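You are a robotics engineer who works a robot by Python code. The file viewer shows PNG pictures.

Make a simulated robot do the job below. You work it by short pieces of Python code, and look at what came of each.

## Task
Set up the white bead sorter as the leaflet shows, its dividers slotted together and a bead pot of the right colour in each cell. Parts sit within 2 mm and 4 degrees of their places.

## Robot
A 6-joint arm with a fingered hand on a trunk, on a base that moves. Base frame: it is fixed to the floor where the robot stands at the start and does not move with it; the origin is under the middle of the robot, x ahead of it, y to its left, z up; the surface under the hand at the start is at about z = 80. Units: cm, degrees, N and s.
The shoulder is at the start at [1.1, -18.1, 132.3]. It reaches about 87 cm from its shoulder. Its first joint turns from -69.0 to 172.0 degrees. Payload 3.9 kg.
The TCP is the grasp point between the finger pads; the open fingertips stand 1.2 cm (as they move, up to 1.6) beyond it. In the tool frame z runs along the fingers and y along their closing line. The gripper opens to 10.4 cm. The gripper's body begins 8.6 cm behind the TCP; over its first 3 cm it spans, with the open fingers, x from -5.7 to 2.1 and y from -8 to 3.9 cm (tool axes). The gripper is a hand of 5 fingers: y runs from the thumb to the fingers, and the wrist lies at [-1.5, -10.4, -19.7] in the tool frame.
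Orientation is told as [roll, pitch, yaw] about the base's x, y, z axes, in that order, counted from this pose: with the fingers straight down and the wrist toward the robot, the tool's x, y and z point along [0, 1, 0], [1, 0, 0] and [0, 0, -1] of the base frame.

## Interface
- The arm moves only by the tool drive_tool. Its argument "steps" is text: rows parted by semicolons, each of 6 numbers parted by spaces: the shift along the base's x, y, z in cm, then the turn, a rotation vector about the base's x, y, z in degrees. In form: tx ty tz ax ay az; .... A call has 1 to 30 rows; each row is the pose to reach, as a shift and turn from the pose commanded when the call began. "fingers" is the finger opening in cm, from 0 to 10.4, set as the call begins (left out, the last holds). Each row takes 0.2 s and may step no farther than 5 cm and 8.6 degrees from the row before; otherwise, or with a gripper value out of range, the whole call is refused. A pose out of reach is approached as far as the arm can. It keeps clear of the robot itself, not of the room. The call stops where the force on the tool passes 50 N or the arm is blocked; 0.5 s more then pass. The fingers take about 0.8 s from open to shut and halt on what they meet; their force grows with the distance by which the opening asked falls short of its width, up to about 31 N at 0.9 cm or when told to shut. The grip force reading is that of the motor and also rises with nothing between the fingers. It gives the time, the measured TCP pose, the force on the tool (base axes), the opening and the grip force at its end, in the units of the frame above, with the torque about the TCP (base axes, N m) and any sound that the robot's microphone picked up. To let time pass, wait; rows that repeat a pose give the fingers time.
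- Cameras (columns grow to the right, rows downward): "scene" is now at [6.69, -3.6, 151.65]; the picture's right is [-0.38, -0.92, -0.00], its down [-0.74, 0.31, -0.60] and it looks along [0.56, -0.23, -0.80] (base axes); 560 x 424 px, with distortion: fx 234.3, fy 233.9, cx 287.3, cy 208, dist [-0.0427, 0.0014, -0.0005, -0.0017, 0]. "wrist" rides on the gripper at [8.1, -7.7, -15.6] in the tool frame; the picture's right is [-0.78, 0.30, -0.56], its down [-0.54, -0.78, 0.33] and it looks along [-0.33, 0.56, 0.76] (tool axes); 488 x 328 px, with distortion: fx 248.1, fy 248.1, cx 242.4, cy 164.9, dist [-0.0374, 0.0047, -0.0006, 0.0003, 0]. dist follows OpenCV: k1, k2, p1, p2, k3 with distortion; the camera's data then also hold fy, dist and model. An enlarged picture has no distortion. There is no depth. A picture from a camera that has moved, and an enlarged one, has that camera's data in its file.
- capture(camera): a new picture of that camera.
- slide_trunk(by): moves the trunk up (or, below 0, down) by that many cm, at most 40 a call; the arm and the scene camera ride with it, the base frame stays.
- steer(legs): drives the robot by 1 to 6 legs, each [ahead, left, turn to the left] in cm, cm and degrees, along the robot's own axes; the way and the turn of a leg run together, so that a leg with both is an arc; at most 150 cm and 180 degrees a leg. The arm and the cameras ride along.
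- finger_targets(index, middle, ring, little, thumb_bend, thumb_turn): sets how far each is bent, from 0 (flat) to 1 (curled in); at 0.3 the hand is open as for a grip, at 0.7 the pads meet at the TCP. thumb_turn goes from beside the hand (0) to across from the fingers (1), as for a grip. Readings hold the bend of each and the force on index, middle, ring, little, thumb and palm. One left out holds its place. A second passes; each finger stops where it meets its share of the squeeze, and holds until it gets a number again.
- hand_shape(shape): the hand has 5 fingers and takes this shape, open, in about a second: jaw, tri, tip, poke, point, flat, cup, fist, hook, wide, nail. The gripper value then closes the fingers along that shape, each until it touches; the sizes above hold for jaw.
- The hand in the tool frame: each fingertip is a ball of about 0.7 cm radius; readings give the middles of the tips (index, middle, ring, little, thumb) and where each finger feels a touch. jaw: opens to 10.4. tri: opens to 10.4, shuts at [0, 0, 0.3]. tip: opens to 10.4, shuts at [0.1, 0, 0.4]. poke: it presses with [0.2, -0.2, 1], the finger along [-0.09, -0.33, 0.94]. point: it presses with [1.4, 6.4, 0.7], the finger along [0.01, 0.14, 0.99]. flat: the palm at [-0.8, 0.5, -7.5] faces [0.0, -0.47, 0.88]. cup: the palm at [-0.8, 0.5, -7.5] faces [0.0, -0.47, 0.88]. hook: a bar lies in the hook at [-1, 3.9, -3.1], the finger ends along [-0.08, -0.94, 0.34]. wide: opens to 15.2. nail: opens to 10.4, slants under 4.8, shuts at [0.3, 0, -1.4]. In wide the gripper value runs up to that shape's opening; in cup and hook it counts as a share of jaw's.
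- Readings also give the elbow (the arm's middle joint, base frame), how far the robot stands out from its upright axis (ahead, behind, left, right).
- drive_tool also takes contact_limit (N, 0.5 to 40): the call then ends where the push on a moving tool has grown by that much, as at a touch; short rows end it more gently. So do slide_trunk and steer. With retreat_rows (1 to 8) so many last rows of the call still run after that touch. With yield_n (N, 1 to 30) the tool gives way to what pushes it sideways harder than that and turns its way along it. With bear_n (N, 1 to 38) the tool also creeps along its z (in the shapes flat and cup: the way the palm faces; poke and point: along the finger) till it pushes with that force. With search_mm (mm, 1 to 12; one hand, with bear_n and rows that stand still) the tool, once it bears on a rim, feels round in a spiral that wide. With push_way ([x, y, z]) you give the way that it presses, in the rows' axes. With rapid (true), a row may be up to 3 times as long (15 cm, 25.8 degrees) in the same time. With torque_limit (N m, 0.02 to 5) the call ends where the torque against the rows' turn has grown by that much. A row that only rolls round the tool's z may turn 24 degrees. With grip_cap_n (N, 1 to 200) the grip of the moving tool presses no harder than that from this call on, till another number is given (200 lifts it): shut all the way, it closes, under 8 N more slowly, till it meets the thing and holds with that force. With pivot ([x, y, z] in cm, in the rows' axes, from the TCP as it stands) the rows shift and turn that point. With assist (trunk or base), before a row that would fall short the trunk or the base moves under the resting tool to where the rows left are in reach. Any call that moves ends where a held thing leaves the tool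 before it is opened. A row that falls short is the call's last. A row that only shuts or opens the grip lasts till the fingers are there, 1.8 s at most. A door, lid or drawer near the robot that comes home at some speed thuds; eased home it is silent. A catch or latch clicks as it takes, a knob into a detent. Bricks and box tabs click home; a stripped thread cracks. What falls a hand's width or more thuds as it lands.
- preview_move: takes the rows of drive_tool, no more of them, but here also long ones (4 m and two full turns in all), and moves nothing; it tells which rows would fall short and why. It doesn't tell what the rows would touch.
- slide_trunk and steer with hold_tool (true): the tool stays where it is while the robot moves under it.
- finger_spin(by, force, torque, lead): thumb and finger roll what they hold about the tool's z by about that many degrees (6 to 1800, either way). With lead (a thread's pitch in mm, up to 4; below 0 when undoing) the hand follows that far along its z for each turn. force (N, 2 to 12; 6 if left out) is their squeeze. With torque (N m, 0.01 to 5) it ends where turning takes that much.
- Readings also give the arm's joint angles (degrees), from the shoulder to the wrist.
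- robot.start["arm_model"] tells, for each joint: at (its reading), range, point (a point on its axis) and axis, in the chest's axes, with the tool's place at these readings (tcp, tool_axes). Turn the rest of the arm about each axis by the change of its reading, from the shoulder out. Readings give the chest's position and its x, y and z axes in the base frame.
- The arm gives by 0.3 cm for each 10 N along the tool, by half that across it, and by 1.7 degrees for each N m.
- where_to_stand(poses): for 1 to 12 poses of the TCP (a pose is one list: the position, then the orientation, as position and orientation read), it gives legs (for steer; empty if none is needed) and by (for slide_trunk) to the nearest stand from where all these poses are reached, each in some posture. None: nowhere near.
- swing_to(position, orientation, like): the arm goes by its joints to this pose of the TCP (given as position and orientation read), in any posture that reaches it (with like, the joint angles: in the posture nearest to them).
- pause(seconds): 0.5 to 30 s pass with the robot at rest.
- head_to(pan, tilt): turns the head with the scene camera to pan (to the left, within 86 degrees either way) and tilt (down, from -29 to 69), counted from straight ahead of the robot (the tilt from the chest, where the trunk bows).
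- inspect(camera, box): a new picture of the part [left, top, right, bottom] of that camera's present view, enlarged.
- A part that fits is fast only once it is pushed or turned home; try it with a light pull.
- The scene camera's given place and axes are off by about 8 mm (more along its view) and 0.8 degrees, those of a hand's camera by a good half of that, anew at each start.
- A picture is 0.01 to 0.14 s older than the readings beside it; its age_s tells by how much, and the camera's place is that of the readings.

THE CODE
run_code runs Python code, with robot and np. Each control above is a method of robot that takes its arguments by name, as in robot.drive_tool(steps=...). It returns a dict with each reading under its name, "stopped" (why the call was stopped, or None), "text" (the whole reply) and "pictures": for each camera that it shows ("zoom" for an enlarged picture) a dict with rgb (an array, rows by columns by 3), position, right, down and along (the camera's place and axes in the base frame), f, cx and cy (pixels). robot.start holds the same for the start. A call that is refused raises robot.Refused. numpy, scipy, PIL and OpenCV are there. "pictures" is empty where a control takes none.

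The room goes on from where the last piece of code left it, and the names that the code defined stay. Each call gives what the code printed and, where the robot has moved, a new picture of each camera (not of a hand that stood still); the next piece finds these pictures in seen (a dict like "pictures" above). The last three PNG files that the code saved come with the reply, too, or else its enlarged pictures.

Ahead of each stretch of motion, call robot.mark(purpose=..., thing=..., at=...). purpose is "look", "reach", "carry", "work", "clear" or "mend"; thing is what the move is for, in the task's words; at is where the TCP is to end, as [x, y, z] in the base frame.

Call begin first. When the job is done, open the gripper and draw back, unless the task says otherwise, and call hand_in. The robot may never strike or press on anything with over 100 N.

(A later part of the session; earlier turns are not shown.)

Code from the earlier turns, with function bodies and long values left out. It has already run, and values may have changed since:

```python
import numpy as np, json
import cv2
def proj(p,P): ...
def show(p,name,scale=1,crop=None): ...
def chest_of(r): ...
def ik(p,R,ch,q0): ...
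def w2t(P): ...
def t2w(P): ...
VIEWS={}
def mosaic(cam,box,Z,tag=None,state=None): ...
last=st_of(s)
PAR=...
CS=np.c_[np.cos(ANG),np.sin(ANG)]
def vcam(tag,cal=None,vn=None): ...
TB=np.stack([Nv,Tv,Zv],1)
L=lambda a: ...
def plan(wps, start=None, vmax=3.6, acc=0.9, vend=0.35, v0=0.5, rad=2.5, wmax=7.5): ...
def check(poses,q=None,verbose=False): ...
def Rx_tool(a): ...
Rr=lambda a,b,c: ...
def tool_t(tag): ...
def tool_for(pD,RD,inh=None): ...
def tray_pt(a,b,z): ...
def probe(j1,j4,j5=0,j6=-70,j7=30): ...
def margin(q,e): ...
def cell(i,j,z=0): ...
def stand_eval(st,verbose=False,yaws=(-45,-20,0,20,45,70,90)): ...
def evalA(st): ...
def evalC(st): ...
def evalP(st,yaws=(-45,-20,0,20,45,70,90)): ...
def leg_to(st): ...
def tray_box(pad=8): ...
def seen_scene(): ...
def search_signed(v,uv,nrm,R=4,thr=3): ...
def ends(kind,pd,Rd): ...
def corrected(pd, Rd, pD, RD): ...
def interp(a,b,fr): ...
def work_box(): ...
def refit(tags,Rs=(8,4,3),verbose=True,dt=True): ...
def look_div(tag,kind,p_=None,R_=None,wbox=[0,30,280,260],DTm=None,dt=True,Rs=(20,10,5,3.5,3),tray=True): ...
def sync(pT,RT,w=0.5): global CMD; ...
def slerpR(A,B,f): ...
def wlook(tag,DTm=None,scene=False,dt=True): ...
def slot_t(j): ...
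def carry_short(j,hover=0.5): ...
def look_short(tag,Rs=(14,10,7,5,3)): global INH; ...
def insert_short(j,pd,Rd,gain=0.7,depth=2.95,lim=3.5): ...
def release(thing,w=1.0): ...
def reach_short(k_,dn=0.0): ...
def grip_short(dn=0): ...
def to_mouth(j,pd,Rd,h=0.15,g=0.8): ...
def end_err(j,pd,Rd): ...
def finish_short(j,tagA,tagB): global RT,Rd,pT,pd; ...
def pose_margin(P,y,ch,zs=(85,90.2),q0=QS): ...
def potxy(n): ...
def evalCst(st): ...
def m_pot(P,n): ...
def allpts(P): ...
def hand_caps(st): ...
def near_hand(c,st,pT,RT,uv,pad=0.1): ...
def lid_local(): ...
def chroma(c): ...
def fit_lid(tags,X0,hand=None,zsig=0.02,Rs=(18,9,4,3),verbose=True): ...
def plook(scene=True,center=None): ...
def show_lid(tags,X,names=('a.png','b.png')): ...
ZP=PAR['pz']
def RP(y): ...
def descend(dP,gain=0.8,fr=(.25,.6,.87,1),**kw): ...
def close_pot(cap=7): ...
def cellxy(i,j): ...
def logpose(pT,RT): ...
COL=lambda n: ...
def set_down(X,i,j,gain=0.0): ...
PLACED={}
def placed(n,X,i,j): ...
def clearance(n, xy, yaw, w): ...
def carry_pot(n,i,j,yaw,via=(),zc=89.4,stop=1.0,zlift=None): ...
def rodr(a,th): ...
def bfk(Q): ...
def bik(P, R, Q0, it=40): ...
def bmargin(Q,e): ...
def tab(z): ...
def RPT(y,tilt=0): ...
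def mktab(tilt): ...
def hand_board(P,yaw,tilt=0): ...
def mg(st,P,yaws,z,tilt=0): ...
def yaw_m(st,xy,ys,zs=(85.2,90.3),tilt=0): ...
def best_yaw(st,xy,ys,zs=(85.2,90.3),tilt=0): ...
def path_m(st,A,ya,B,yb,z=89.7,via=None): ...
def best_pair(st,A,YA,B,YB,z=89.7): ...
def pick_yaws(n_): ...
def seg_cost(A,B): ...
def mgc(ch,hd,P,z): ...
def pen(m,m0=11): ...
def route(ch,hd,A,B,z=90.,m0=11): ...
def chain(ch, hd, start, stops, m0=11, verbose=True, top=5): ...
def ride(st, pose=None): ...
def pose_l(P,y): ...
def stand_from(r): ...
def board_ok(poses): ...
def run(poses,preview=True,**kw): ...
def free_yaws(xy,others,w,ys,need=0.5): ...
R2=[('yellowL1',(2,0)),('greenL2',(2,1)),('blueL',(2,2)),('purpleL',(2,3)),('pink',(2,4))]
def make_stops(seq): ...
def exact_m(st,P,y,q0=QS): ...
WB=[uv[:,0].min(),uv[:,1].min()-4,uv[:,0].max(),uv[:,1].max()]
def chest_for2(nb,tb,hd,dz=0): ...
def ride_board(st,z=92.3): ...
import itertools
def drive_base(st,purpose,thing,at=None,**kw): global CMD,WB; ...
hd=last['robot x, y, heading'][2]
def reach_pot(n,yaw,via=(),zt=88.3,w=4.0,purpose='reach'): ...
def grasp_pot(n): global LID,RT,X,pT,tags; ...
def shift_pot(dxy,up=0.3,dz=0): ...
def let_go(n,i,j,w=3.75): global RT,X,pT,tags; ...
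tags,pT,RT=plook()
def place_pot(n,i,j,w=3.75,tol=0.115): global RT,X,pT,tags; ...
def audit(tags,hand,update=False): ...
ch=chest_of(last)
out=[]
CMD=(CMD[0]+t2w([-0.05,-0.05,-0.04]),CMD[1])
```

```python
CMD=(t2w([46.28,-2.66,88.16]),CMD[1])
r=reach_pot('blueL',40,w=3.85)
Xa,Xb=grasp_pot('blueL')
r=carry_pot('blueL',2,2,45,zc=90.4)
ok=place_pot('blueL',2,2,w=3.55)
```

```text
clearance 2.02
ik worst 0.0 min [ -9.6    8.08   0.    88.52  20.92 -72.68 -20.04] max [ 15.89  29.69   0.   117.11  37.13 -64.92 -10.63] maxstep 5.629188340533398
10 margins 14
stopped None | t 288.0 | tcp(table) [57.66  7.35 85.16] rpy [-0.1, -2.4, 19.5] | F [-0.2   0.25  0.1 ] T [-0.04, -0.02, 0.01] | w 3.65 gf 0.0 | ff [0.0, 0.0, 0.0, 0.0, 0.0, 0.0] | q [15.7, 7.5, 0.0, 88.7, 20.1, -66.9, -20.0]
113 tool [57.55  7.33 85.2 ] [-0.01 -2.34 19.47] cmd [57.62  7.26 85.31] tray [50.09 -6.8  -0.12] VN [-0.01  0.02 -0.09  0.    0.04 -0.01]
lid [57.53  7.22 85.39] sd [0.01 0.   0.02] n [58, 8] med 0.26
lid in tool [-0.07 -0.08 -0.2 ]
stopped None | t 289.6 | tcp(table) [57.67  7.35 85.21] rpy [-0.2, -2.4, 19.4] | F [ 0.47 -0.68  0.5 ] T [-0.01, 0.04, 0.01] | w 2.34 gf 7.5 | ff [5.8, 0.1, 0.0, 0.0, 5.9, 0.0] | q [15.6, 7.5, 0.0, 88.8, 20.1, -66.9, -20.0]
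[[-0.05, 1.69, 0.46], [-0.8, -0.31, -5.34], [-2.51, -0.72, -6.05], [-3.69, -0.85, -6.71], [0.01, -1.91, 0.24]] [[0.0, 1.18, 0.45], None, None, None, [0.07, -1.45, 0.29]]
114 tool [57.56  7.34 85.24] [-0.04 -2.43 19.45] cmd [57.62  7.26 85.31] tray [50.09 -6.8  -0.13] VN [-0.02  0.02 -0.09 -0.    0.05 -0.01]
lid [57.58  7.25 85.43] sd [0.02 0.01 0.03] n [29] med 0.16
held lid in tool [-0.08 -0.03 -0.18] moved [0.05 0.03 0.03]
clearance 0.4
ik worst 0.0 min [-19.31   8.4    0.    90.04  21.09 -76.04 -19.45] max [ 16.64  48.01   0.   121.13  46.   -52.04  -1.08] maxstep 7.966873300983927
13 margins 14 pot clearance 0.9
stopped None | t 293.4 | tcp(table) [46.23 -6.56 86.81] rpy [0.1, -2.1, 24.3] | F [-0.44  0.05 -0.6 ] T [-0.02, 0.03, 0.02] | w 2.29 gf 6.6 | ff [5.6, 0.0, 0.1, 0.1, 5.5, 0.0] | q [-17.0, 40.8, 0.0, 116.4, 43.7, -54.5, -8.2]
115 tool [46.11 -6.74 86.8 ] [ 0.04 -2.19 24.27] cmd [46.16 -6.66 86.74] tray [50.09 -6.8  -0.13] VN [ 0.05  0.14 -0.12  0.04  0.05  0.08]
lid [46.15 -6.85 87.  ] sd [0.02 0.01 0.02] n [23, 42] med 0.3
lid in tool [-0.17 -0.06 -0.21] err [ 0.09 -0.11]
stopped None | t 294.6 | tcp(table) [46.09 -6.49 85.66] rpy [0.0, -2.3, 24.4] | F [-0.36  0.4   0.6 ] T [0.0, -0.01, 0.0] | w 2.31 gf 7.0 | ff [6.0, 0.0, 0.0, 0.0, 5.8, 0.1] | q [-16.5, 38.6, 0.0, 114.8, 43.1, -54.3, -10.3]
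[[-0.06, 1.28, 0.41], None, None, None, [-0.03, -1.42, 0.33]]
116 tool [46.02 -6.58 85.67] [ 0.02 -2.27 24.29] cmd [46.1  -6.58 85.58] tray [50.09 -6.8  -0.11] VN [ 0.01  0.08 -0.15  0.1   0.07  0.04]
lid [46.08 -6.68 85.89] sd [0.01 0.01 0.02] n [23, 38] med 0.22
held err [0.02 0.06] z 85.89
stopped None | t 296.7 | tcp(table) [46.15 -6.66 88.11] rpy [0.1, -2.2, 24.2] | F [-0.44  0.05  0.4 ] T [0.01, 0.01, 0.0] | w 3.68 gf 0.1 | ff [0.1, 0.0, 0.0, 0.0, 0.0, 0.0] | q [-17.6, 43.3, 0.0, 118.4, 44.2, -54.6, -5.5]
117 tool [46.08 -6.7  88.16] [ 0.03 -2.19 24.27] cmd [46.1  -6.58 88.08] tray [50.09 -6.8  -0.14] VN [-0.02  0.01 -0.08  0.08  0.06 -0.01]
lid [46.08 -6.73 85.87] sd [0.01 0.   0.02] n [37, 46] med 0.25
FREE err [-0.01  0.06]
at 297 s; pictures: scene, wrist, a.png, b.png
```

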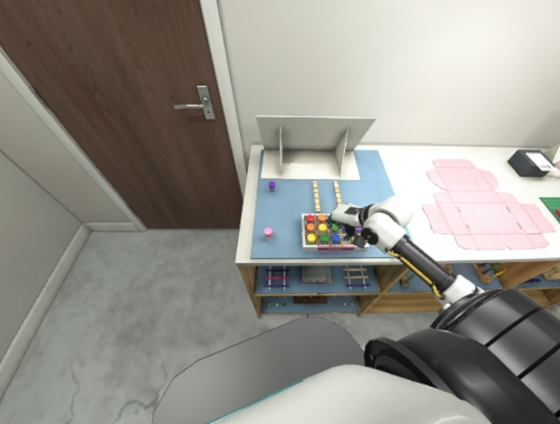

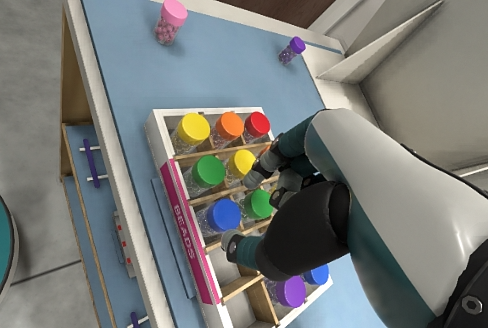

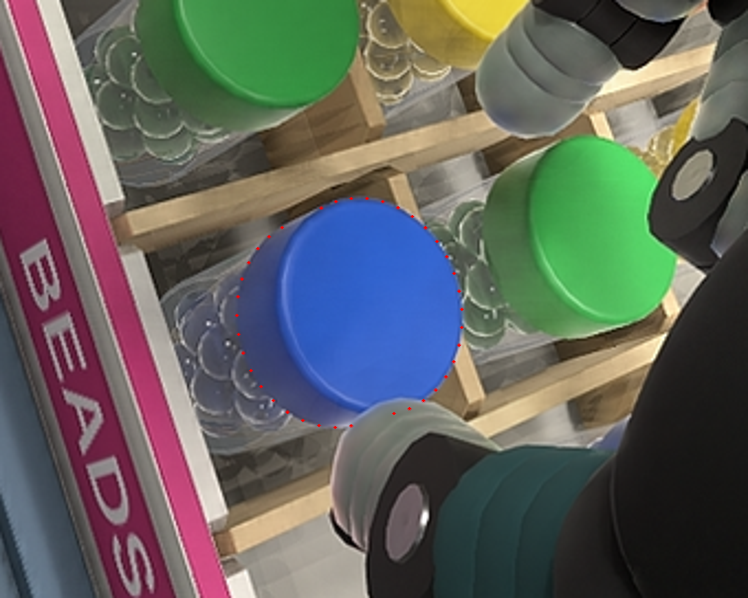

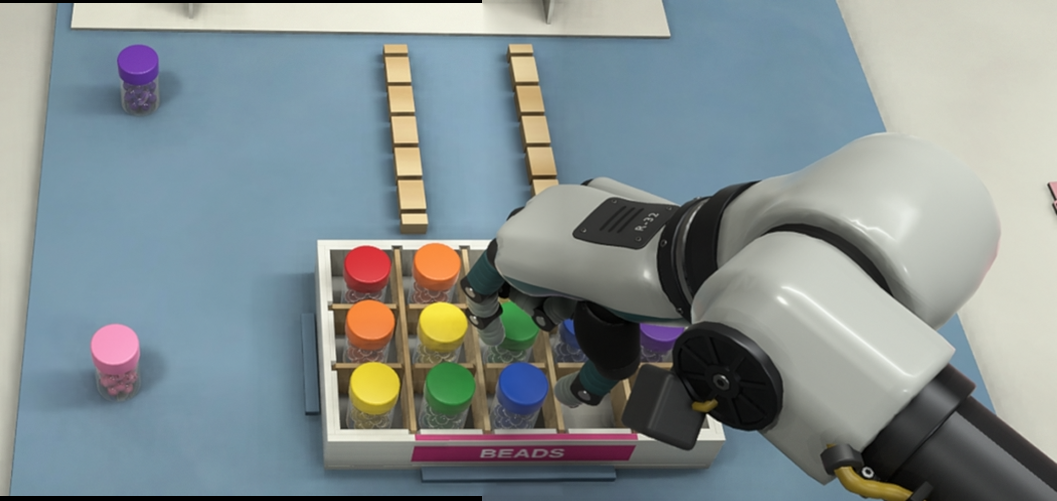

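```python
r=reach_pot('pink',92,w=3.9)
Xa,Xb=grasp_pot('pink')
r=carry_pot('pink',2,4,94,zc=90.4)
ok=place_pot('pink',2,4)
```

```text
clearance 8.93
ik worst 0.0 min [-15.65   2.45   0.    86.84  39.34 -95.34 -64.73] max [ 20.51  41.48   0.   117.39  47.58 -56.1   -9.69] maxstep 8.627602697357016
12 margins 10
stopped None | t 300.2 | tcp(table) [48.99 15.48 85.1 ] rpy [-0.2, -2.3, 71.6] | F [ 0.23 -0.34 -0.8 ] T [0.0, 0.01, 0.03] | w 3.68 gf 0.1 | ff [0.0, 0.1, 0.0, 0.0, 0.0, 0.1] | q [19.7, 2.0, 0.0, 87.5, 38.6, -91.6, -64.8]
118 tool [48.95 15.4  85.08] [ 0.03 -2.31 71.49] cmd [49.05 15.5  85.31] tray [50.08 -6.8  -0.08] VN [-0.07 -0.08 -0.04  0.02 -0.02  0.  ]
lid [48.98 15.47 85.35] sd [0.01 0.01 0.01] n [54, 66] med 0.24
lid in tool [-0.04  0.08 -0.27]
adjust [0.04 0.07 0.18]
stopped None | t 300.8 | tcp(table) [48.99 15.51 85.15] rpy [-0.2, -2.3, 71.6] | F [ 0.48 -0.14  0.8 ] T [0.03, 0.01, 0.01] | w 3.68 gf 0.2 | ff [0.1, 0.0, 0.1, 0.0, 0.0, 0.1] | q [19.8, 1.9, 0.0, 87.6, 38.6, -91.6, -64.7]
119 tool [48.95 15.43 85.12] [-0.01 -2.28 71.63] cmd [49.07 15.53 85.39] tray [50.09 -6.79 -0.14] VN [-0.19  0.04 -0.06 -0.02 -0.06  0.01]
lid [48.98 15.48 85.34] sd [0.01 0.01 0.01] n [52, 67] med 0.24
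lid in tool [-0.04  0.06 -0.22]
stopped None | t 302.4 | tcp(table) [48.85 15.58 85.18] rpy [-0.2, -2.3, 71.6] | F [0.46 0.49 0.6 ] T [-0.04, 0.04, -0.01] | w 2.19 gf 7.1 | ff [6.0, 0.0, 0.0, 0.0, 6.0, 0.1] | q [19.8, 1.9, 0.0, 87.6, 38.5, -91.7, -64.7]
[[-0.06, 1.65, 0.35], [-0.92, -0.31, -5.26], [-2.51, -0.72, -6.09], [-3.55, -0.71, -6.75], [0.04, -2.05, 0.23]] [[0.02, 1.21, 0.35], None, None, None, [0.03, -1.41, 0.31]]
120 tool [49.11 15.59 85.24] [-0.06 -2.33 71.63] cmd [49.07 15.53 85.39] tray [50.08 -6.79 -0.09] VN [ 0. -0.  0.  0.  0. -0.]
lid [49.17 15.53 85.39] sd [0.01 0.02 0.02] n [28, 21] med 0.85
held lid in tool [-0.06 -0.06 -0.15] moved [0.18 0.05 0.05]
clearance 2.24
ik worst 0.0 min [ -6.55   2.67   0.    88.63  39.67 -98.86 -77.53] max [ 20.92  62.63   0.   104.26  99.49 -72.28 -56.36] maxstep 7.034124976067844
17 margins 10 pot clearance 0.88
stopped None | t 306.2 | tcp(table) [ 46.28 -14.62  86.61] rpy [-0.1, -2.4, 73.4] | F [ 0.12  0.26 -0.5 ] T [0.0, 0.03, 0.01] | w 2.2 gf 7.3 | ff [5.8, 0.0, 0.0, 0.0, 5.7, 0.0] | q [-4.9, 55.5, 0.0, 93.5, 93.1, -74.8, -76.1]
121 tool [ 46.13 -14.68  86.7 ] [-0.11 -2.33 73.32] cmd [ 46.15 -14.67  86.78] tray [50.09 -6.81 -0.09] VN [-0.05  0.03 -0.05  0.01  0.05 -0.01]
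lid [ 46.2  -14.74  86.82] sd [0.01 0.01 0.01] n [27, 38] med 0.43
lid in tool [-0.12 -0.07 -0.12] err [0.18 0.05]
stopped None | t 307.9 | tcp(table) [ 46.14 -14.66  85.66] rpy [-0.1, -2.3, 73.3] | F [-1.03 -0.39  0.7 ] T [-0.03, 0.0, 0.02] | w 2.2 gf 6.2 | ff [6.7, 0.0, 0.0, 0.1, 6.9, 0.1] | q [-4.3, 53.8, 0.0, 92.1, 91.7, -75.3, -77.1]
[[-0.02, 1.11, 0.39], None, None, None, [0.02, -1.42, 0.27]]
122 tool [ 46.08 -14.67  85.72] [-0.14 -2.32 73.3 ] cmd [ 46.03 -14.7   85.8 ] tray [50.09 -6.8  -0.11] VN [ 0.03 -0.02 -0.18 -0.03  0.01 -0.11]
lid [ 46.18 -14.69  85.88] sd [0.01 0.01 0.01] n [28, 33] med 0.27
held err [0.16 0.09] z 85.88
stopped None | t 309.1 | tcp(table) [ 45.91 -14.76  85.79] rpy [-0.1, -2.4, 73.3] | F [ 0.09  0.04 -0.5 ] T [-0.03, -0.02, 0.0] | w 2.2 gf 7.1 | ff [6.2, 0.0, 0.0, 0.0, 6.2, 0.1] | q [-5.0, 54.5, 0.0, 92.5, 92.4, -74.8, -77.1]
123 tool [ 45.93 -14.8   85.81] [-0.11 -2.37 73.31] cmd [ 45.92 -14.77  85.8 ] tray [50.09 -6.8  -0.1 ] VN [-0.05  0.09 -0.14 -0.07  0.02 -0.09]
lid [ 45.99 -14.82  85.94] sd [0.01 0.01 0.01] n [25, 33] med 0.5
held err [-0.03 -0.04] z 85.94
stopped None | t 311.1 | tcp(table) [ 45.99 -14.85  88.24] rpy [-0.2, -2.2, 73.3] | F [ 0.59 -0.42 -0.8 ] T [0.0, 0.01, -0.02] | w 3.77 gf 0.0 | ff [0.1, 0.1, 0.0, 0.0, 0.1, 0.1] | q [-6.6, 59.2, 0.0, 96.1, 96.2, -72.9, -74.5]
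124 tool [ 45.98 -14.79  88.31] [-0.22 -2.29 73.34] cmd [ 45.92 -14.77  88.3 ] tray [50.09 -6.8  -0.08] VN [-0.13  0.07 -0.05 -0.02 -0.05 -0.07]
lid [ 45.98 -14.77  85.86] sd [0.01 0.01 0.01] n [59, 62] med 0.51
FREE err [-0.09  0.03]
at 311 s; pictures: scene, wrist, a.png, b.png
```

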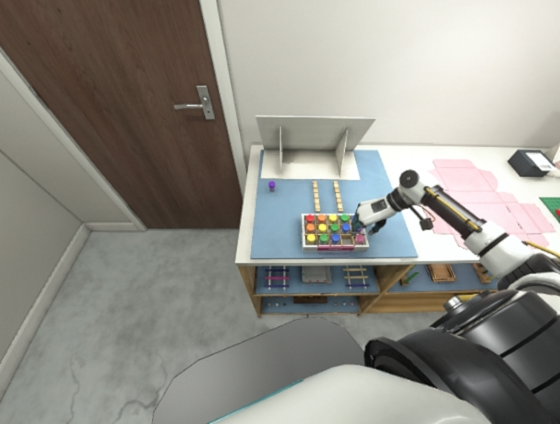

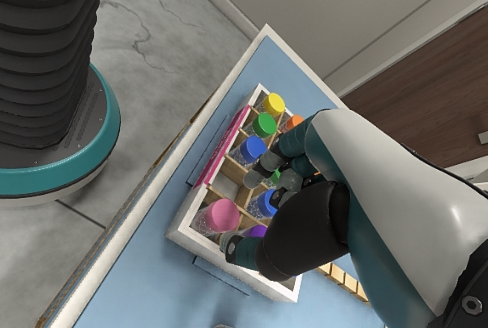

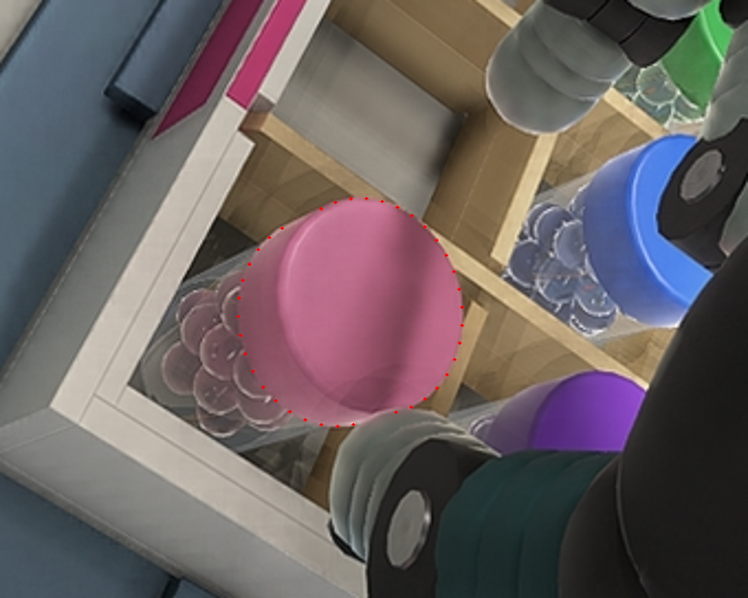

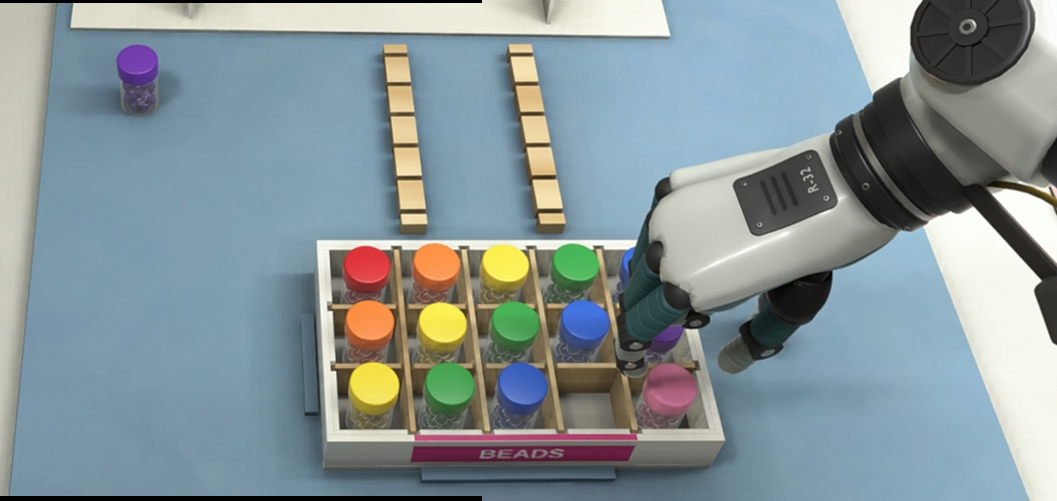

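```python
_=audit(tags[1:],(pT,RT))
print(route(chest_of(last),hd,np.r_[pT[:2],94],np.r_[potxy('purpleL'),25],z=88.4))
r=reach_pot('purpleL',25,w=3.9)
Xa,Xb=grasp_pot('purpleL')
show_lid(tags,Xb)
print(route(chest_of(last),hd,np.r_[potxy('purpleL'),25],np.r_[cellxy(2,3),45],z=90.7))
```

```text
(0, 0) red err [-0.1  -0.03] moved [-0.02 -0.  ] n [65] med 0.27
(0, 1) orangeR1 err [ 0.08 -0.04] moved [0.02 0.  ] n [62] med 0.25
(0, 2) yellowR err [-0.01  0.01] moved [ 0.02 -0.01] n [68] med 0.27
(0, 3) greenL1 err [ 0.04 -0.06] moved [-0.02 -0.  ] n [60] med 0.34
(0, 4) blueR1 hidden
(1, 0) orangeR2 err [0.1  0.05] moved [-0. -0.] n [67] med 0.3
(1, 1) yellowL2 err [-0.05  0.02] moved [ 0.02 -0.  ] n [64] med 0.34
(1, 2) greenR err [ 0.01 -0.07] moved [ 0.01 -0.01] n [53] med 0.51
(1, 3) blueR2 err [0.08 0.03] moved [ 0.   -0.01] n [43] med 0.26
(1, 4) purpleR hidden
(2, 0) yellowL1 err [0.03 0.08] moved [-0. -0.] n [69] med 0.28
(2, 1) greenL2 err [0.01 0.01] moved [-0.01  0.  ] n [53] med 0.45
(2, 2) blueL err [-0.    0.07] moved [0. 0.] n [55] med 0.27
(2, 4) pink err [-0.08  0.04] moved [0.02 0.02] n [60] med 0.52
(12.302207488388714, [], 14.09806749735053)
clearance 9
ik worst 0.0 min [ -4.45  -0.31   0.    32.42   2.79 -75.56 -72.69] max [ 48.74  56.83   0.    95.12  93.98 -41.59  -4.67] maxstep 9.42154024704012
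16 margins 14
stopped None | t 315.3 | tcp(table) [70.81 15.01 85.13] rpy [0.1, -2.5, 4.8] | F [ 0.95  0.04 -0.5 ] T [0.02, -0.04, -0.01] | w 3.77 gf 0.0 | ff [0.0, 0.2, 0.0, 0.0, 0.0, 0.1] | q [47.0, -0.3, 0.0, 36.1, 3.2, -43.4, -5.4]
125 tool [70.61 14.92 85.23] [ 0.2  -2.44  4.67] cmd [70.77 14.96 85.31] tray [50.07 -6.79 -0.06] VN [ 0.02  0.04 -0.11 -0.02  0.   -0.  ]
lid [70.7  14.92 85.36] sd [0.01 0.   0.01] n [65, 6] med 0.23
lid in tool [-0.04  0.08 -0.13]
stopped None | t 316.4 | tcp(table) [70.82 15.03 85.14] rpy [0.1, -2.5, 4.8] | F [-0.42  0.27 -1.1 ] T [0.04, -0.01, 0.01] | w 2.48 gf 6.8 | ff [5.6, 0.0, 0.1, 0.0, 5.5, 0.0] | q [47.1, -0.3, 0.0, 36.1, 3.3, -43.4, -5.4]
[[-0.07, 1.64, 0.4], [-0.78, -0.4, -4.99], [-2.57, -0.69, -5.8], [-3.55, -0.82, -6.39], [0.06, -1.85, 0.2]] [[0.03, 1.17, 0.46], None, None, None, [-0.05, -1.39, 0.32]]
126 tool [70.71 14.98 85.16] [ 0.22 -2.47  4.68] cmd [70.77 14.96 85.31] tray [50.06 -6.79 -0.04] VN [-0.  0.  0. -0. -0.  0.]
lid [70.66 14.89 85.37] sd [0.02 0.01 0.03] n [26, 5] med 0.14
held lid in tool [-0.06 -0.07 -0.21] moved [-0.04 -0.03  0.01]
(10.952255564023607, [], 2.724710452182745)
at 316 s; pictures: scene, wrist, a.png, b.png
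```

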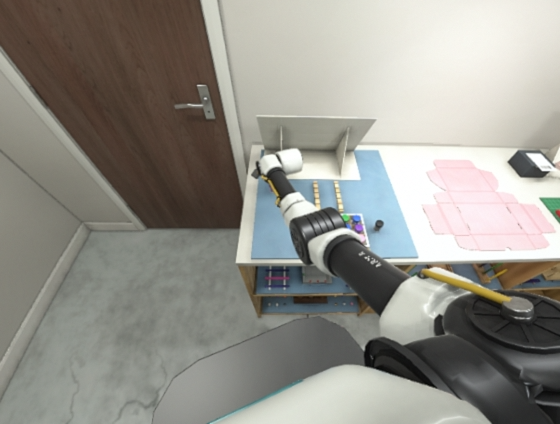

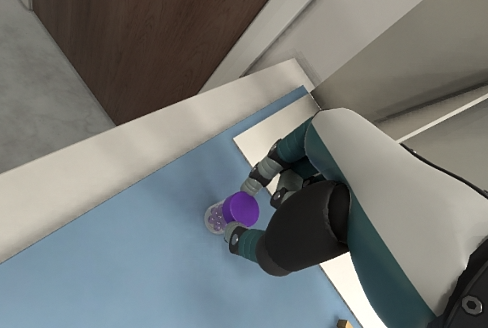

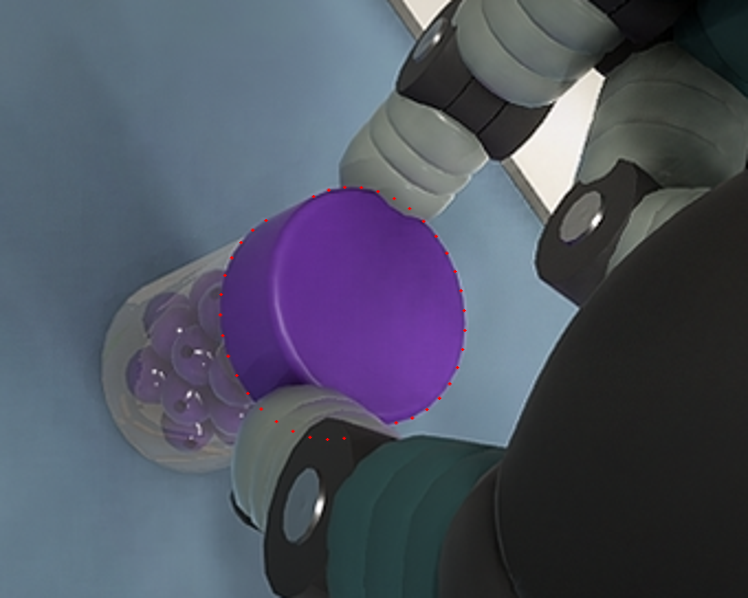

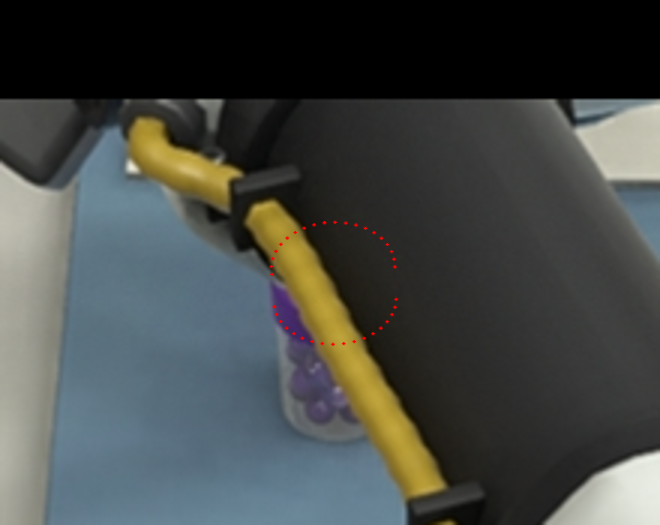

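```python
PAR['tn'],PAR['tt'],PAR['tyaw']=50.09,-6.80,-0.13
LID=np.array([-0.06,-0.04,-0.19])
r=carry_pot('purpleL',2,3,45,zc=90.3)
ok=place_pot('purpleL',2,3,w=3.55)
```

```text
clearance 0.39
ik worst 0.0 min [-29.51  -0.11   0.    37.86   2.89 -72.58 -11.16] max [ 46.83  63.93   0.   119.17  51.9  -35.67   4.85] maxstep 12.260634757217318
18 margins 14 pot clearance 0.85
stopped None | t 321.2 | tcp(table) [ 46.23 -10.63  86.75] rpy [-0.2, -2.5, 24.4] | F [-0.9  -0.45 -0.1 ] T [0.01, 0.02, -0.01] | w 2.41 gf 7.0 | ff [5.4, 0.0, 0.1, 0.0, 5.3, 0.0] | q [-23.7, 52.6, 0.0, 114.9, 50.5, -43.0, -5.9]
127 tool [ 46.13 -10.67  86.74] [-0.19 -2.49 24.56] cmd [ 46.15 -10.67  86.72] tray [50.09 -6.81 -0.12] VN [-0.05  0.02 -0.01 -0.01 -0.04 -0.01]
lid [ 46.15 -10.79  86.93] sd [0.02 0.01 0.02] n [23, 45] med 0.3
lid in tool [-0.16 -0.08 -0.19] err [ 0.1  -0.05]
stopped stopped in row 3: the force on the tool changed by as much as was asked; the commanded pose now lies on the row's line, as far along as the tool got | t 322.6 | tcp(table) [ 46.06 -10.63  85.71] rpy [-0.2, -2.5, 24.4] | F [-1.02 -0.7   2.1 ] T [-0.02, 0.0, -0.02] | w 2.41 gf 7.0 | ff [5.7, 0.0, 0.0, 0.1, 5.5, 0.0] | q [-22.8, 50.0, 0.0, 113.4, 50.3, -43.8, -8.4]
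[[-0.01, 1.25, 0.4], None, None, None, [0.04, -1.38, 0.3]]
128 tool [ 46.06 -10.65  85.71] [-0.17 -2.48 24.53] cmd [ 46.06 -10.63  85.71] tray [50.09 -6.8  -0.12] VN [ 0.01  0.14 -0.12 -0.03  0.04 -0.11]
lid [ 46.11 -10.8   85.89] sd [0.01 0.01 0.02] n [21, 36] med 0.29
held err [ 0.05 -0.05] z 85.89
stopped None | t 324.6 | tcp(table) [ 46.16 -10.63  88.23] rpy [-0.2, -2.5, 24.4] | F [-0.39  0.18  0.  ] T [-0.02, -0.02, 0.05] | w 3.6 gf 0.0 | ff [0.0, 0.0, 0.1, 0.0, 0.0, 0.0] | q [-25.7, 56.8, 0.0, 117.1, 50.3, -41.2, -1.4]
129 tool [ 46.08 -10.64  88.22] [-0.19 -2.46 24.48] cmd [ 46.06 -10.63  88.21] tray [50.09 -6.81 -0.12] VN [-0.02  0.13  0.01  0.02  0.03 -0.02]
lid [ 46.13 -10.81  85.86] sd [0.01 0.   0.01] n [41, 57] med 0.41
FREE err [ 0.05 -0.01]
at 325 s; pictures: scene, wrist, a.png, b.png
```

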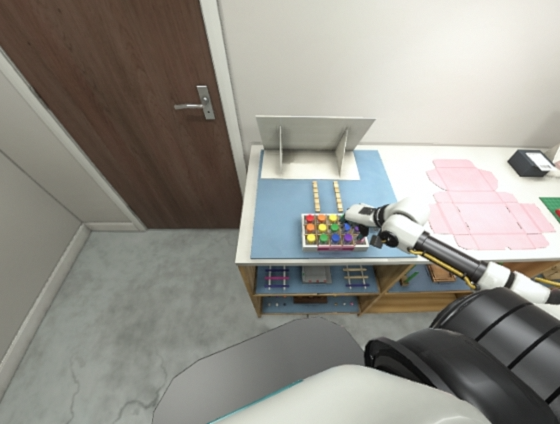

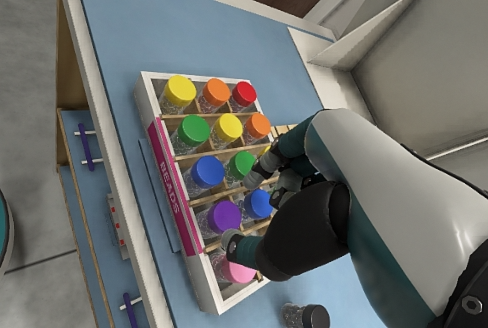

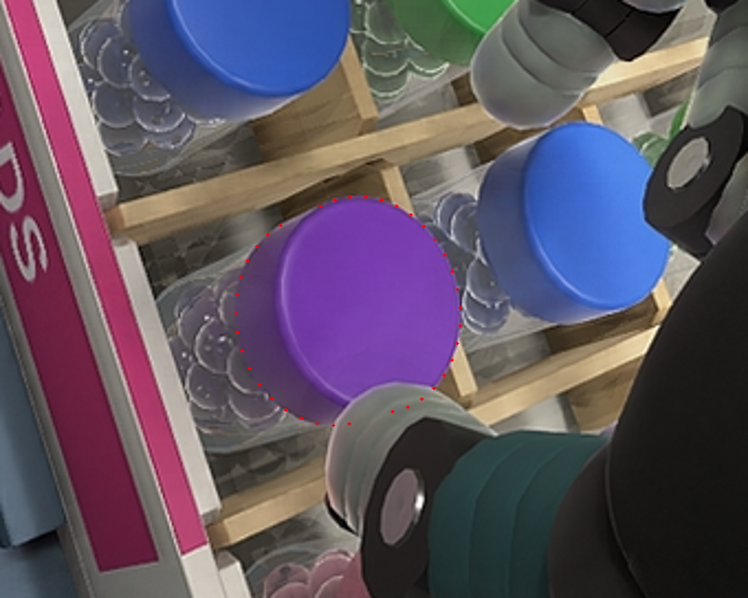

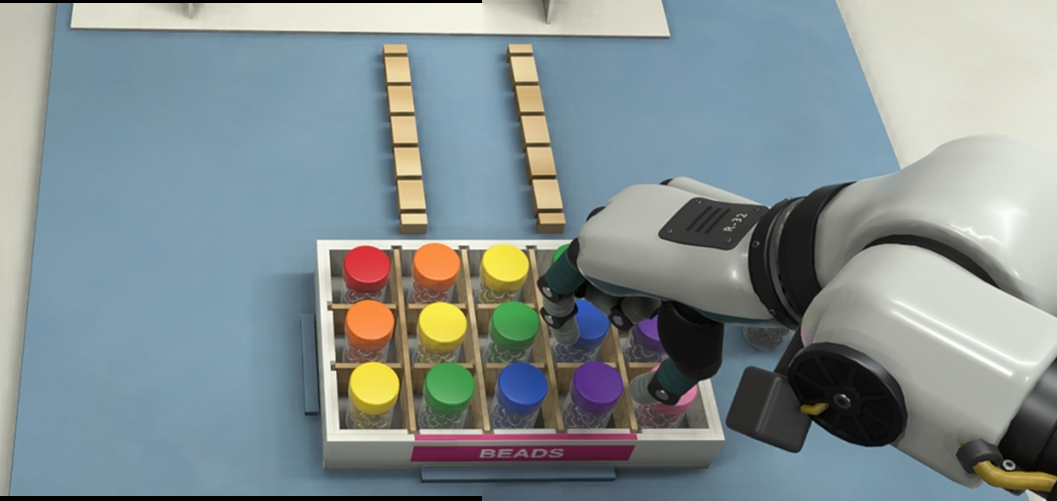

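```python
c0=w2t(CMD[0]);cands=[]
for n_ in(50,54,58):
  for t_ in(-24,-30):
    for z_ in(96,100):
      for y_ in(30,45,60,80):
        wps=[(c0+[0.8,0,2.0],None,1.5),(np.array([n_,t_,z_],float),RP(y_))]
        poses=plan(wps,vmax=3.6,acc=0.9,v0=0.8,vend=0.5,wmax=8);w_,Q=check(poses)
        cands.append((round(min(margin(q,w_) for q in Q),1),n_,t_,z_,y_,len(poses)))
cands.sort(key=lambda c:-c[0]);print(cands[:12])
```

```text
[(np.float64(8.0), 58, -24, 96, 80, 10), (np.float64(4.8), 58, -24, 96, 60, 10), (np.float64(1.8), 58, -24, 100, 80, 10), (np.float64(1.6), 58, -24, 96, 45, 10), (np.float64(1.6), 58, -30, 96, 80, 11), (np.float64(-0.5), 54, -24, 96, 80, 9), (np.float64(-3.1), 58, -24, 96, 30, 10), (np.float64(-5.0), 58, -30, 96, 60, 11), (np.float64(-9.8), 58, -30, 100, 80, 12), (np.float64(-11.0), 58, -24, 100, 60, 10), (np.float64(-14.6), 54, -30, 96, 80, 11), (np.float64(-20.1), 50, -24, 96, 80, 9)]
at 325 s; pictures: none, as the robot has not moved
```

```python
cands=[]
for n_ in(46,52,58):
  for t_ in(-26,):
    for z_ in(98,102):
      for y_ in(20,45):
       for a_ in(-30,-18,18,30):
        wps=[(c0+[0.3,0,2.0],None,1.5),(np.array([n_,t_,z_],float),RP(y_)@Rx_tool(a_))]
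        poses=plan(wps,vmax=3.6,acc=0.9,v0=0.8,vend=0.5,wmax=8);w_,Q=check(poses)
        cands.append((float(round(min(margin(q,w_) for q in Q),1)),n_,t_,z_,y_,a_,len(poses),np.round(Q[-1]).astype(int).tolist()))
cands.sort(key=lambda c:-c[0])
for c_ in cands[:10]: print(c_)
print(TB.T@RP(45)@Rx_tool(20))
```

```text
(12.3, 58, -26, 98, 20, 30, 11, [28, 47, 0, 74, 44, -97, -11])
(12.0, 58, -26, 98, 45, 30, 11, [30, 46, 0, 72, 47, -100, -36])
(7.6, 58, -26, 102, 45, 30, 11, [33, 49, 0, 75, 49, -104, -34])
(6.6, 58, -26, 102, 20, 30, 11, [31, 50, 0, 77, 46, -102, -9])
(6.2, 58, -26, 98, 45, 18, 10, [17, 58, 0, 81, 67, -84, -31])
(5.5, 58, -26, 98, 20, 18, 11, [11, 60, 0, 87, 60, -78, -1])
(-3.2, 52, -26, 98, 45, 30, 10, [7, 62, 0, 93, 66, -90, -21])
(-20.1, 58, -26, 98, 45, -18, 10, [-53, 95, 0, 77, 33, 37, 48])
(-20.1, 58, -26, 102, 45, 18, 11, [19, 61, 0, 84, 70, -87, -28])
(-20.2, 52, -26, 98, 20, 30, 10, [-42, 114, 0, 95, 108, -37, 9])
[[-0.71  0.67 -0.21]
 [ 0.71  0.67 -0.21]
 [ 0.   -0.3  -0.95]]
at 325 s; pictures: none, as the robot has not moved
```

```python
cands=[]
for n_,t_,z_ in[(60,-28,96),(60,-30,97),(62,-28,97),(62,-32,96)]:
  for y_ in(25,45):
    for a_ in(10,15,22):
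        wps=[(c0+[0.8,0,2.0],None,1.5),(np.array([n_,t_,z_],float),RP(y_)@Rx_tool(a_))]
        poses=plan(wps,vmax=3.6,acc=0.9,v0=0.8,vend=0.5,wmax=8);w_,Q=check(poses)
        cands.append((float(round(min(margin(q,w_) for q in Q),1)),n_,t_,z_,y_,a_,float(round(board_ok(poses),1)),poses))
cands.sort(key=lambda c:-c[0]+0.1*c[5])
for c_ in cands[:5]: print(c_[:7])
best=cands[0];poses=best[7];assert best[0]>5
# the opening thumb must stay above the lids
print('lowest open fingertip',[round(float(min((w2t(p)+TB.T@R@np.array(f))[2] for f in([0,-6,0.3],[0,6,0.4]))-0.8),1) for p,R in poses])
robot.mark(purpose='clear',thing='bead sorter',at=L(poses[-1][0]))
r=run(poses,fingers=10.4)
```

```text
(14.1, 62, -28, 97, 25, 22, 12.5)
(13.9, 62, -28, 97, 45, 22, 11.7)
(13.2, 60, -28, 96, 25, 22, 14.5)
(13.2, 60, -28, 96, 45, 22, 13.8)
(12.0, 62, -28, 97, 45, 15, 12.4)
lowest open fingertip [88.0, 89.3, 90.1, 90.7, 91.4, 92.1, 92.6, 93.1, 93.4, 93.7, 93.8]
stopped None | t 328.1 | tcp(table) [ 62.01 -28.06  97.03] rpy [-0.1, 19.4, 4.5] | F [-1.04 -0.07  0.1 ] T [-0.02, -0.04, -0.05] | w 9.87 gf 0.0 | ff [0.0, 0.1, 0.0, 0.0, 0.1, 0.0] | q [32.2, 47.8, 0.0, 65.2, 46.7, -87.7, -21.9]
at 328 s; pictures: scene, wrist
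```

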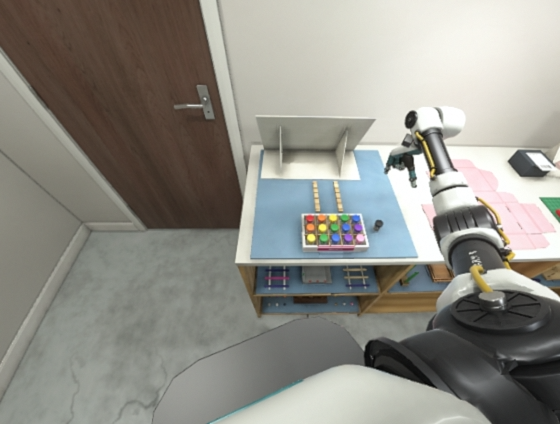

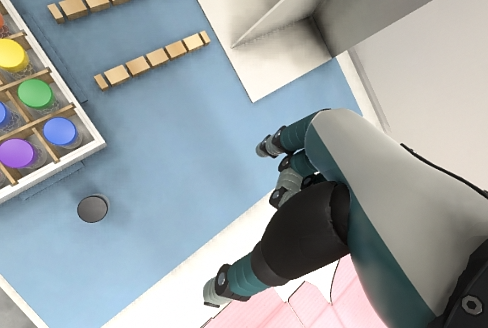

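```python
v=mosaic('scene',WB,6,'Sfin',last);refit(['Sfin'],dt=False)
res_=audit(['Sfin'],None)
print('worst mm',max(10*np.linalg.norm(X_[:2]-cellxy(*PLACED[n_])) for n_,X_ in res_.items()),len(res_))
cc=vcam('Sfin');uv=proj(cc,t2w([[41,7,81],[41,-27,81],[59,7,87],[59,-27,87]]));bx=(int(uv[:,0].min()),int(uv[:,1].min()),int(uv[:,0].max()),int(uv[:,1].max()))
im=v['rgb'].copy()
for u in proj(cc,t2w(np.r_[potxy('black'),ZP]+np.c_[CS*1.33,np.zeros(len(CS))]))[::3]: cv2.circle(im,(int(u[0]),int(u[1])),1,(255,0,0),-1)
show(im,'a.png',scale=1.9,crop=bx)
show(VIEWS['WL'],'b.png',scale=min(1,1400/VIEWS['WL']['rgb'].shape[1]))
```

```text
tray 50.08 -6.8 -0.1 {'Sfin': array([ 0.03,  0.01, -0.02,  0.01,  0.  , -0.01])}
(0, 0) red err [-0.1  -0.02] moved [-0.02  0.  ] n [62] med 0.32
(0, 1) orangeR1 err [ 0.09 -0.03] moved [0.02 0.01] n [64] med 0.32
(0, 2) yellowR err [-0.    0.01] moved [ 0.01 -0.01] n [69] med 0.28
(0, 3) greenL1 err [ 0.06 -0.05] moved [-0.02  0.01] n [61] med 0.25
(0, 4) blueR1 err [-0.1  -0.05] moved [-0.   -0.03] n [64] med 0.45
(1, 0) orangeR2 err [0.11 0.05] moved [-0. -0.] n [69] med 0.28
(1, 1) yellowL2 err [-0.04  0.02] moved [ 0.01 -0.  ] n [66] med 0.28
(1, 2) greenR err [ 0.02 -0.06] moved [ 0. -0.] n [49] med 0.55
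(1, 3) blueR2 err [0.1  0.03] moved [ 0.01 -0.01] n [47] med 0.39
(1, 4) purpleR err [-0.03 -0.09] moved [ 0.02 -0.02] n [54] med 0.52
(2, 0) yellowL1 err [0.04 0.08] moved [-0.  0.] n [69] med 0.26
(2, 1) greenL2 err [0.02 0.  ] moved [-0.01  0.  ] n [55] med 0.49
(2, 2) blueL err [0.01 0.06] moved [ 0. -0.] n [56] med 0.29
(2, 3) purpleL err [ 0.06 -0.02] moved [ 0. -0.] n [61] med 0.43
(2, 4) pink err [-0.07  0.01] moved [ 0.01 -0.01] n [45] med 0.72
worst mm 1.1713474917492868 15
at 328 s; pictures: a.png, b.png
```

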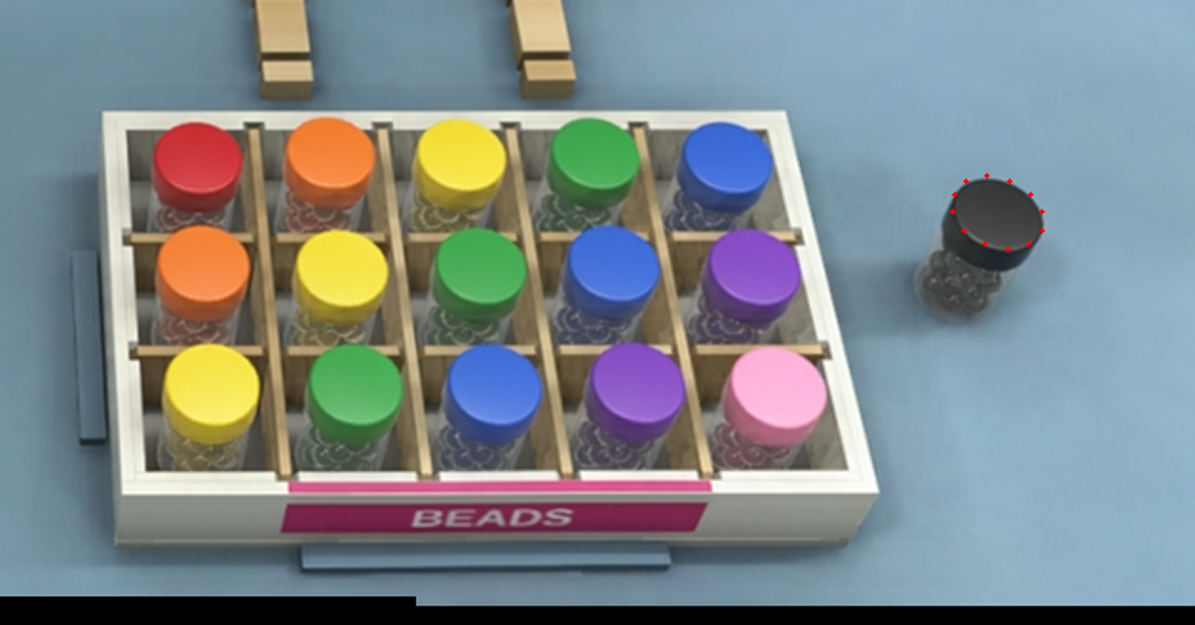

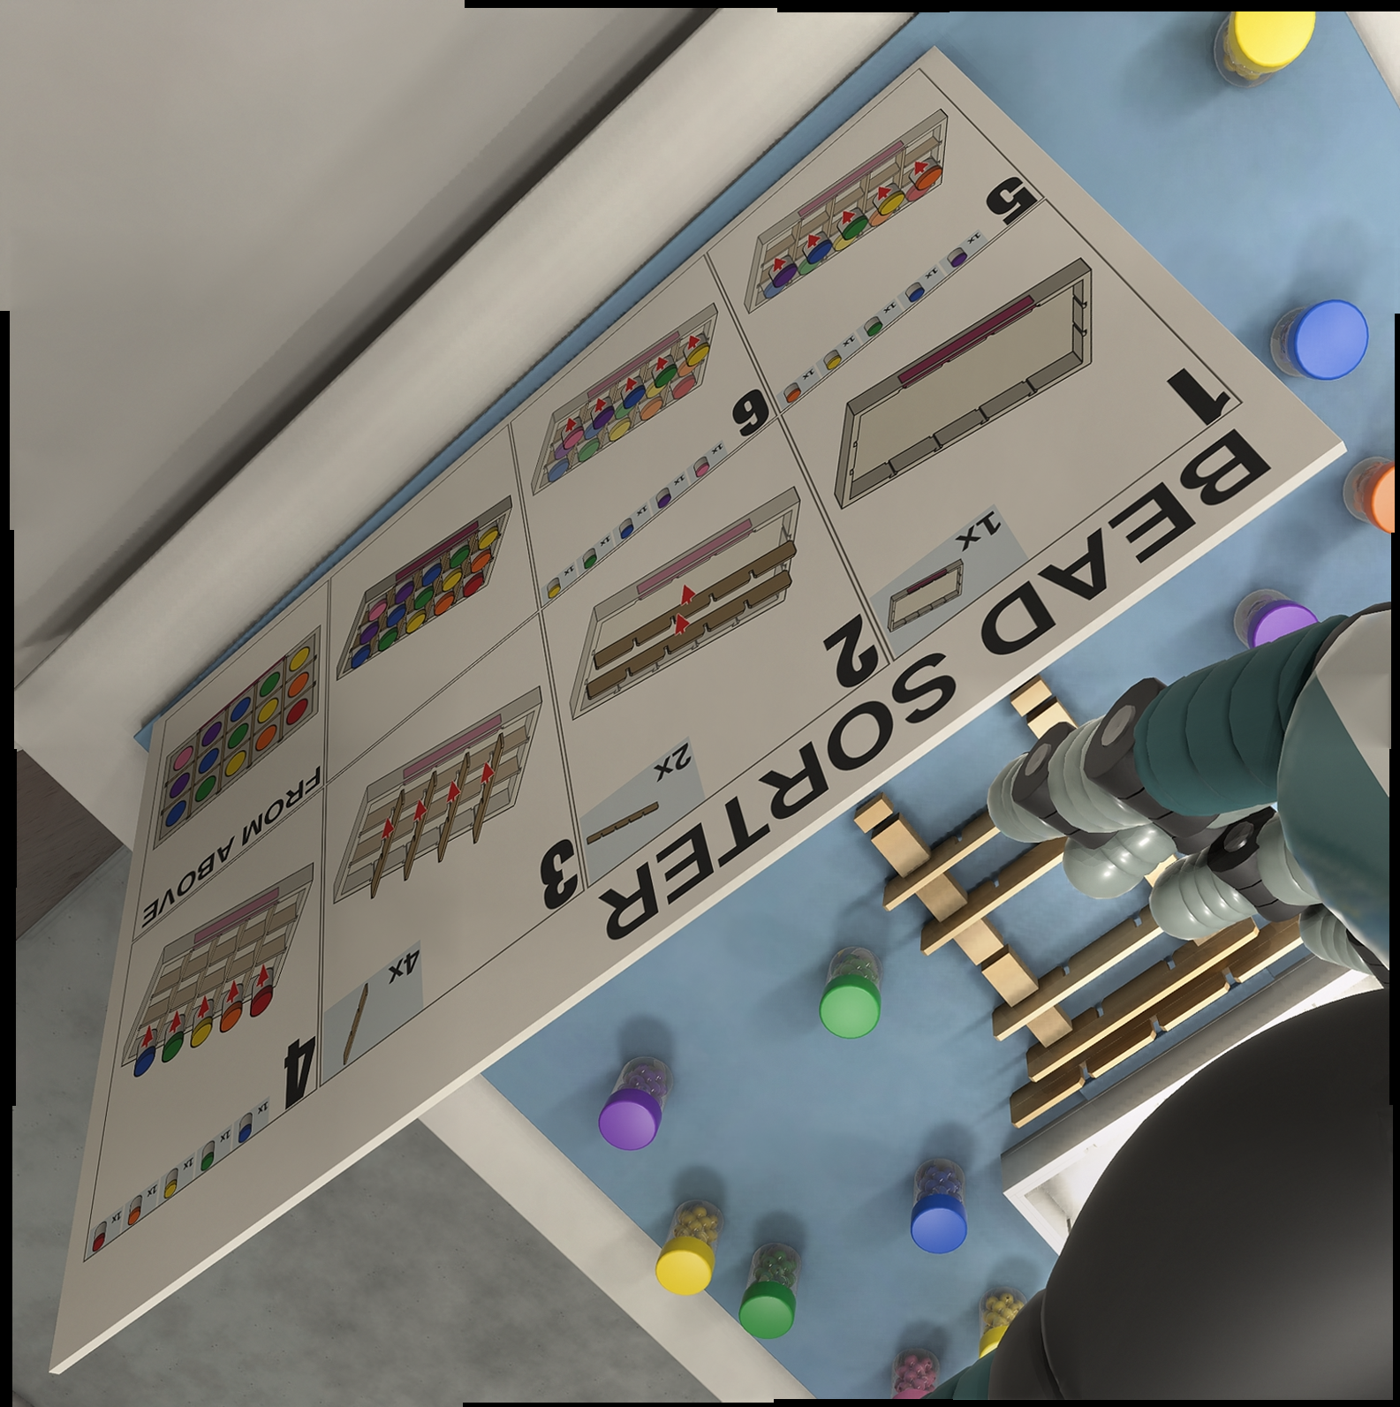

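Request:
hand_in()

```text
Handed in.
```

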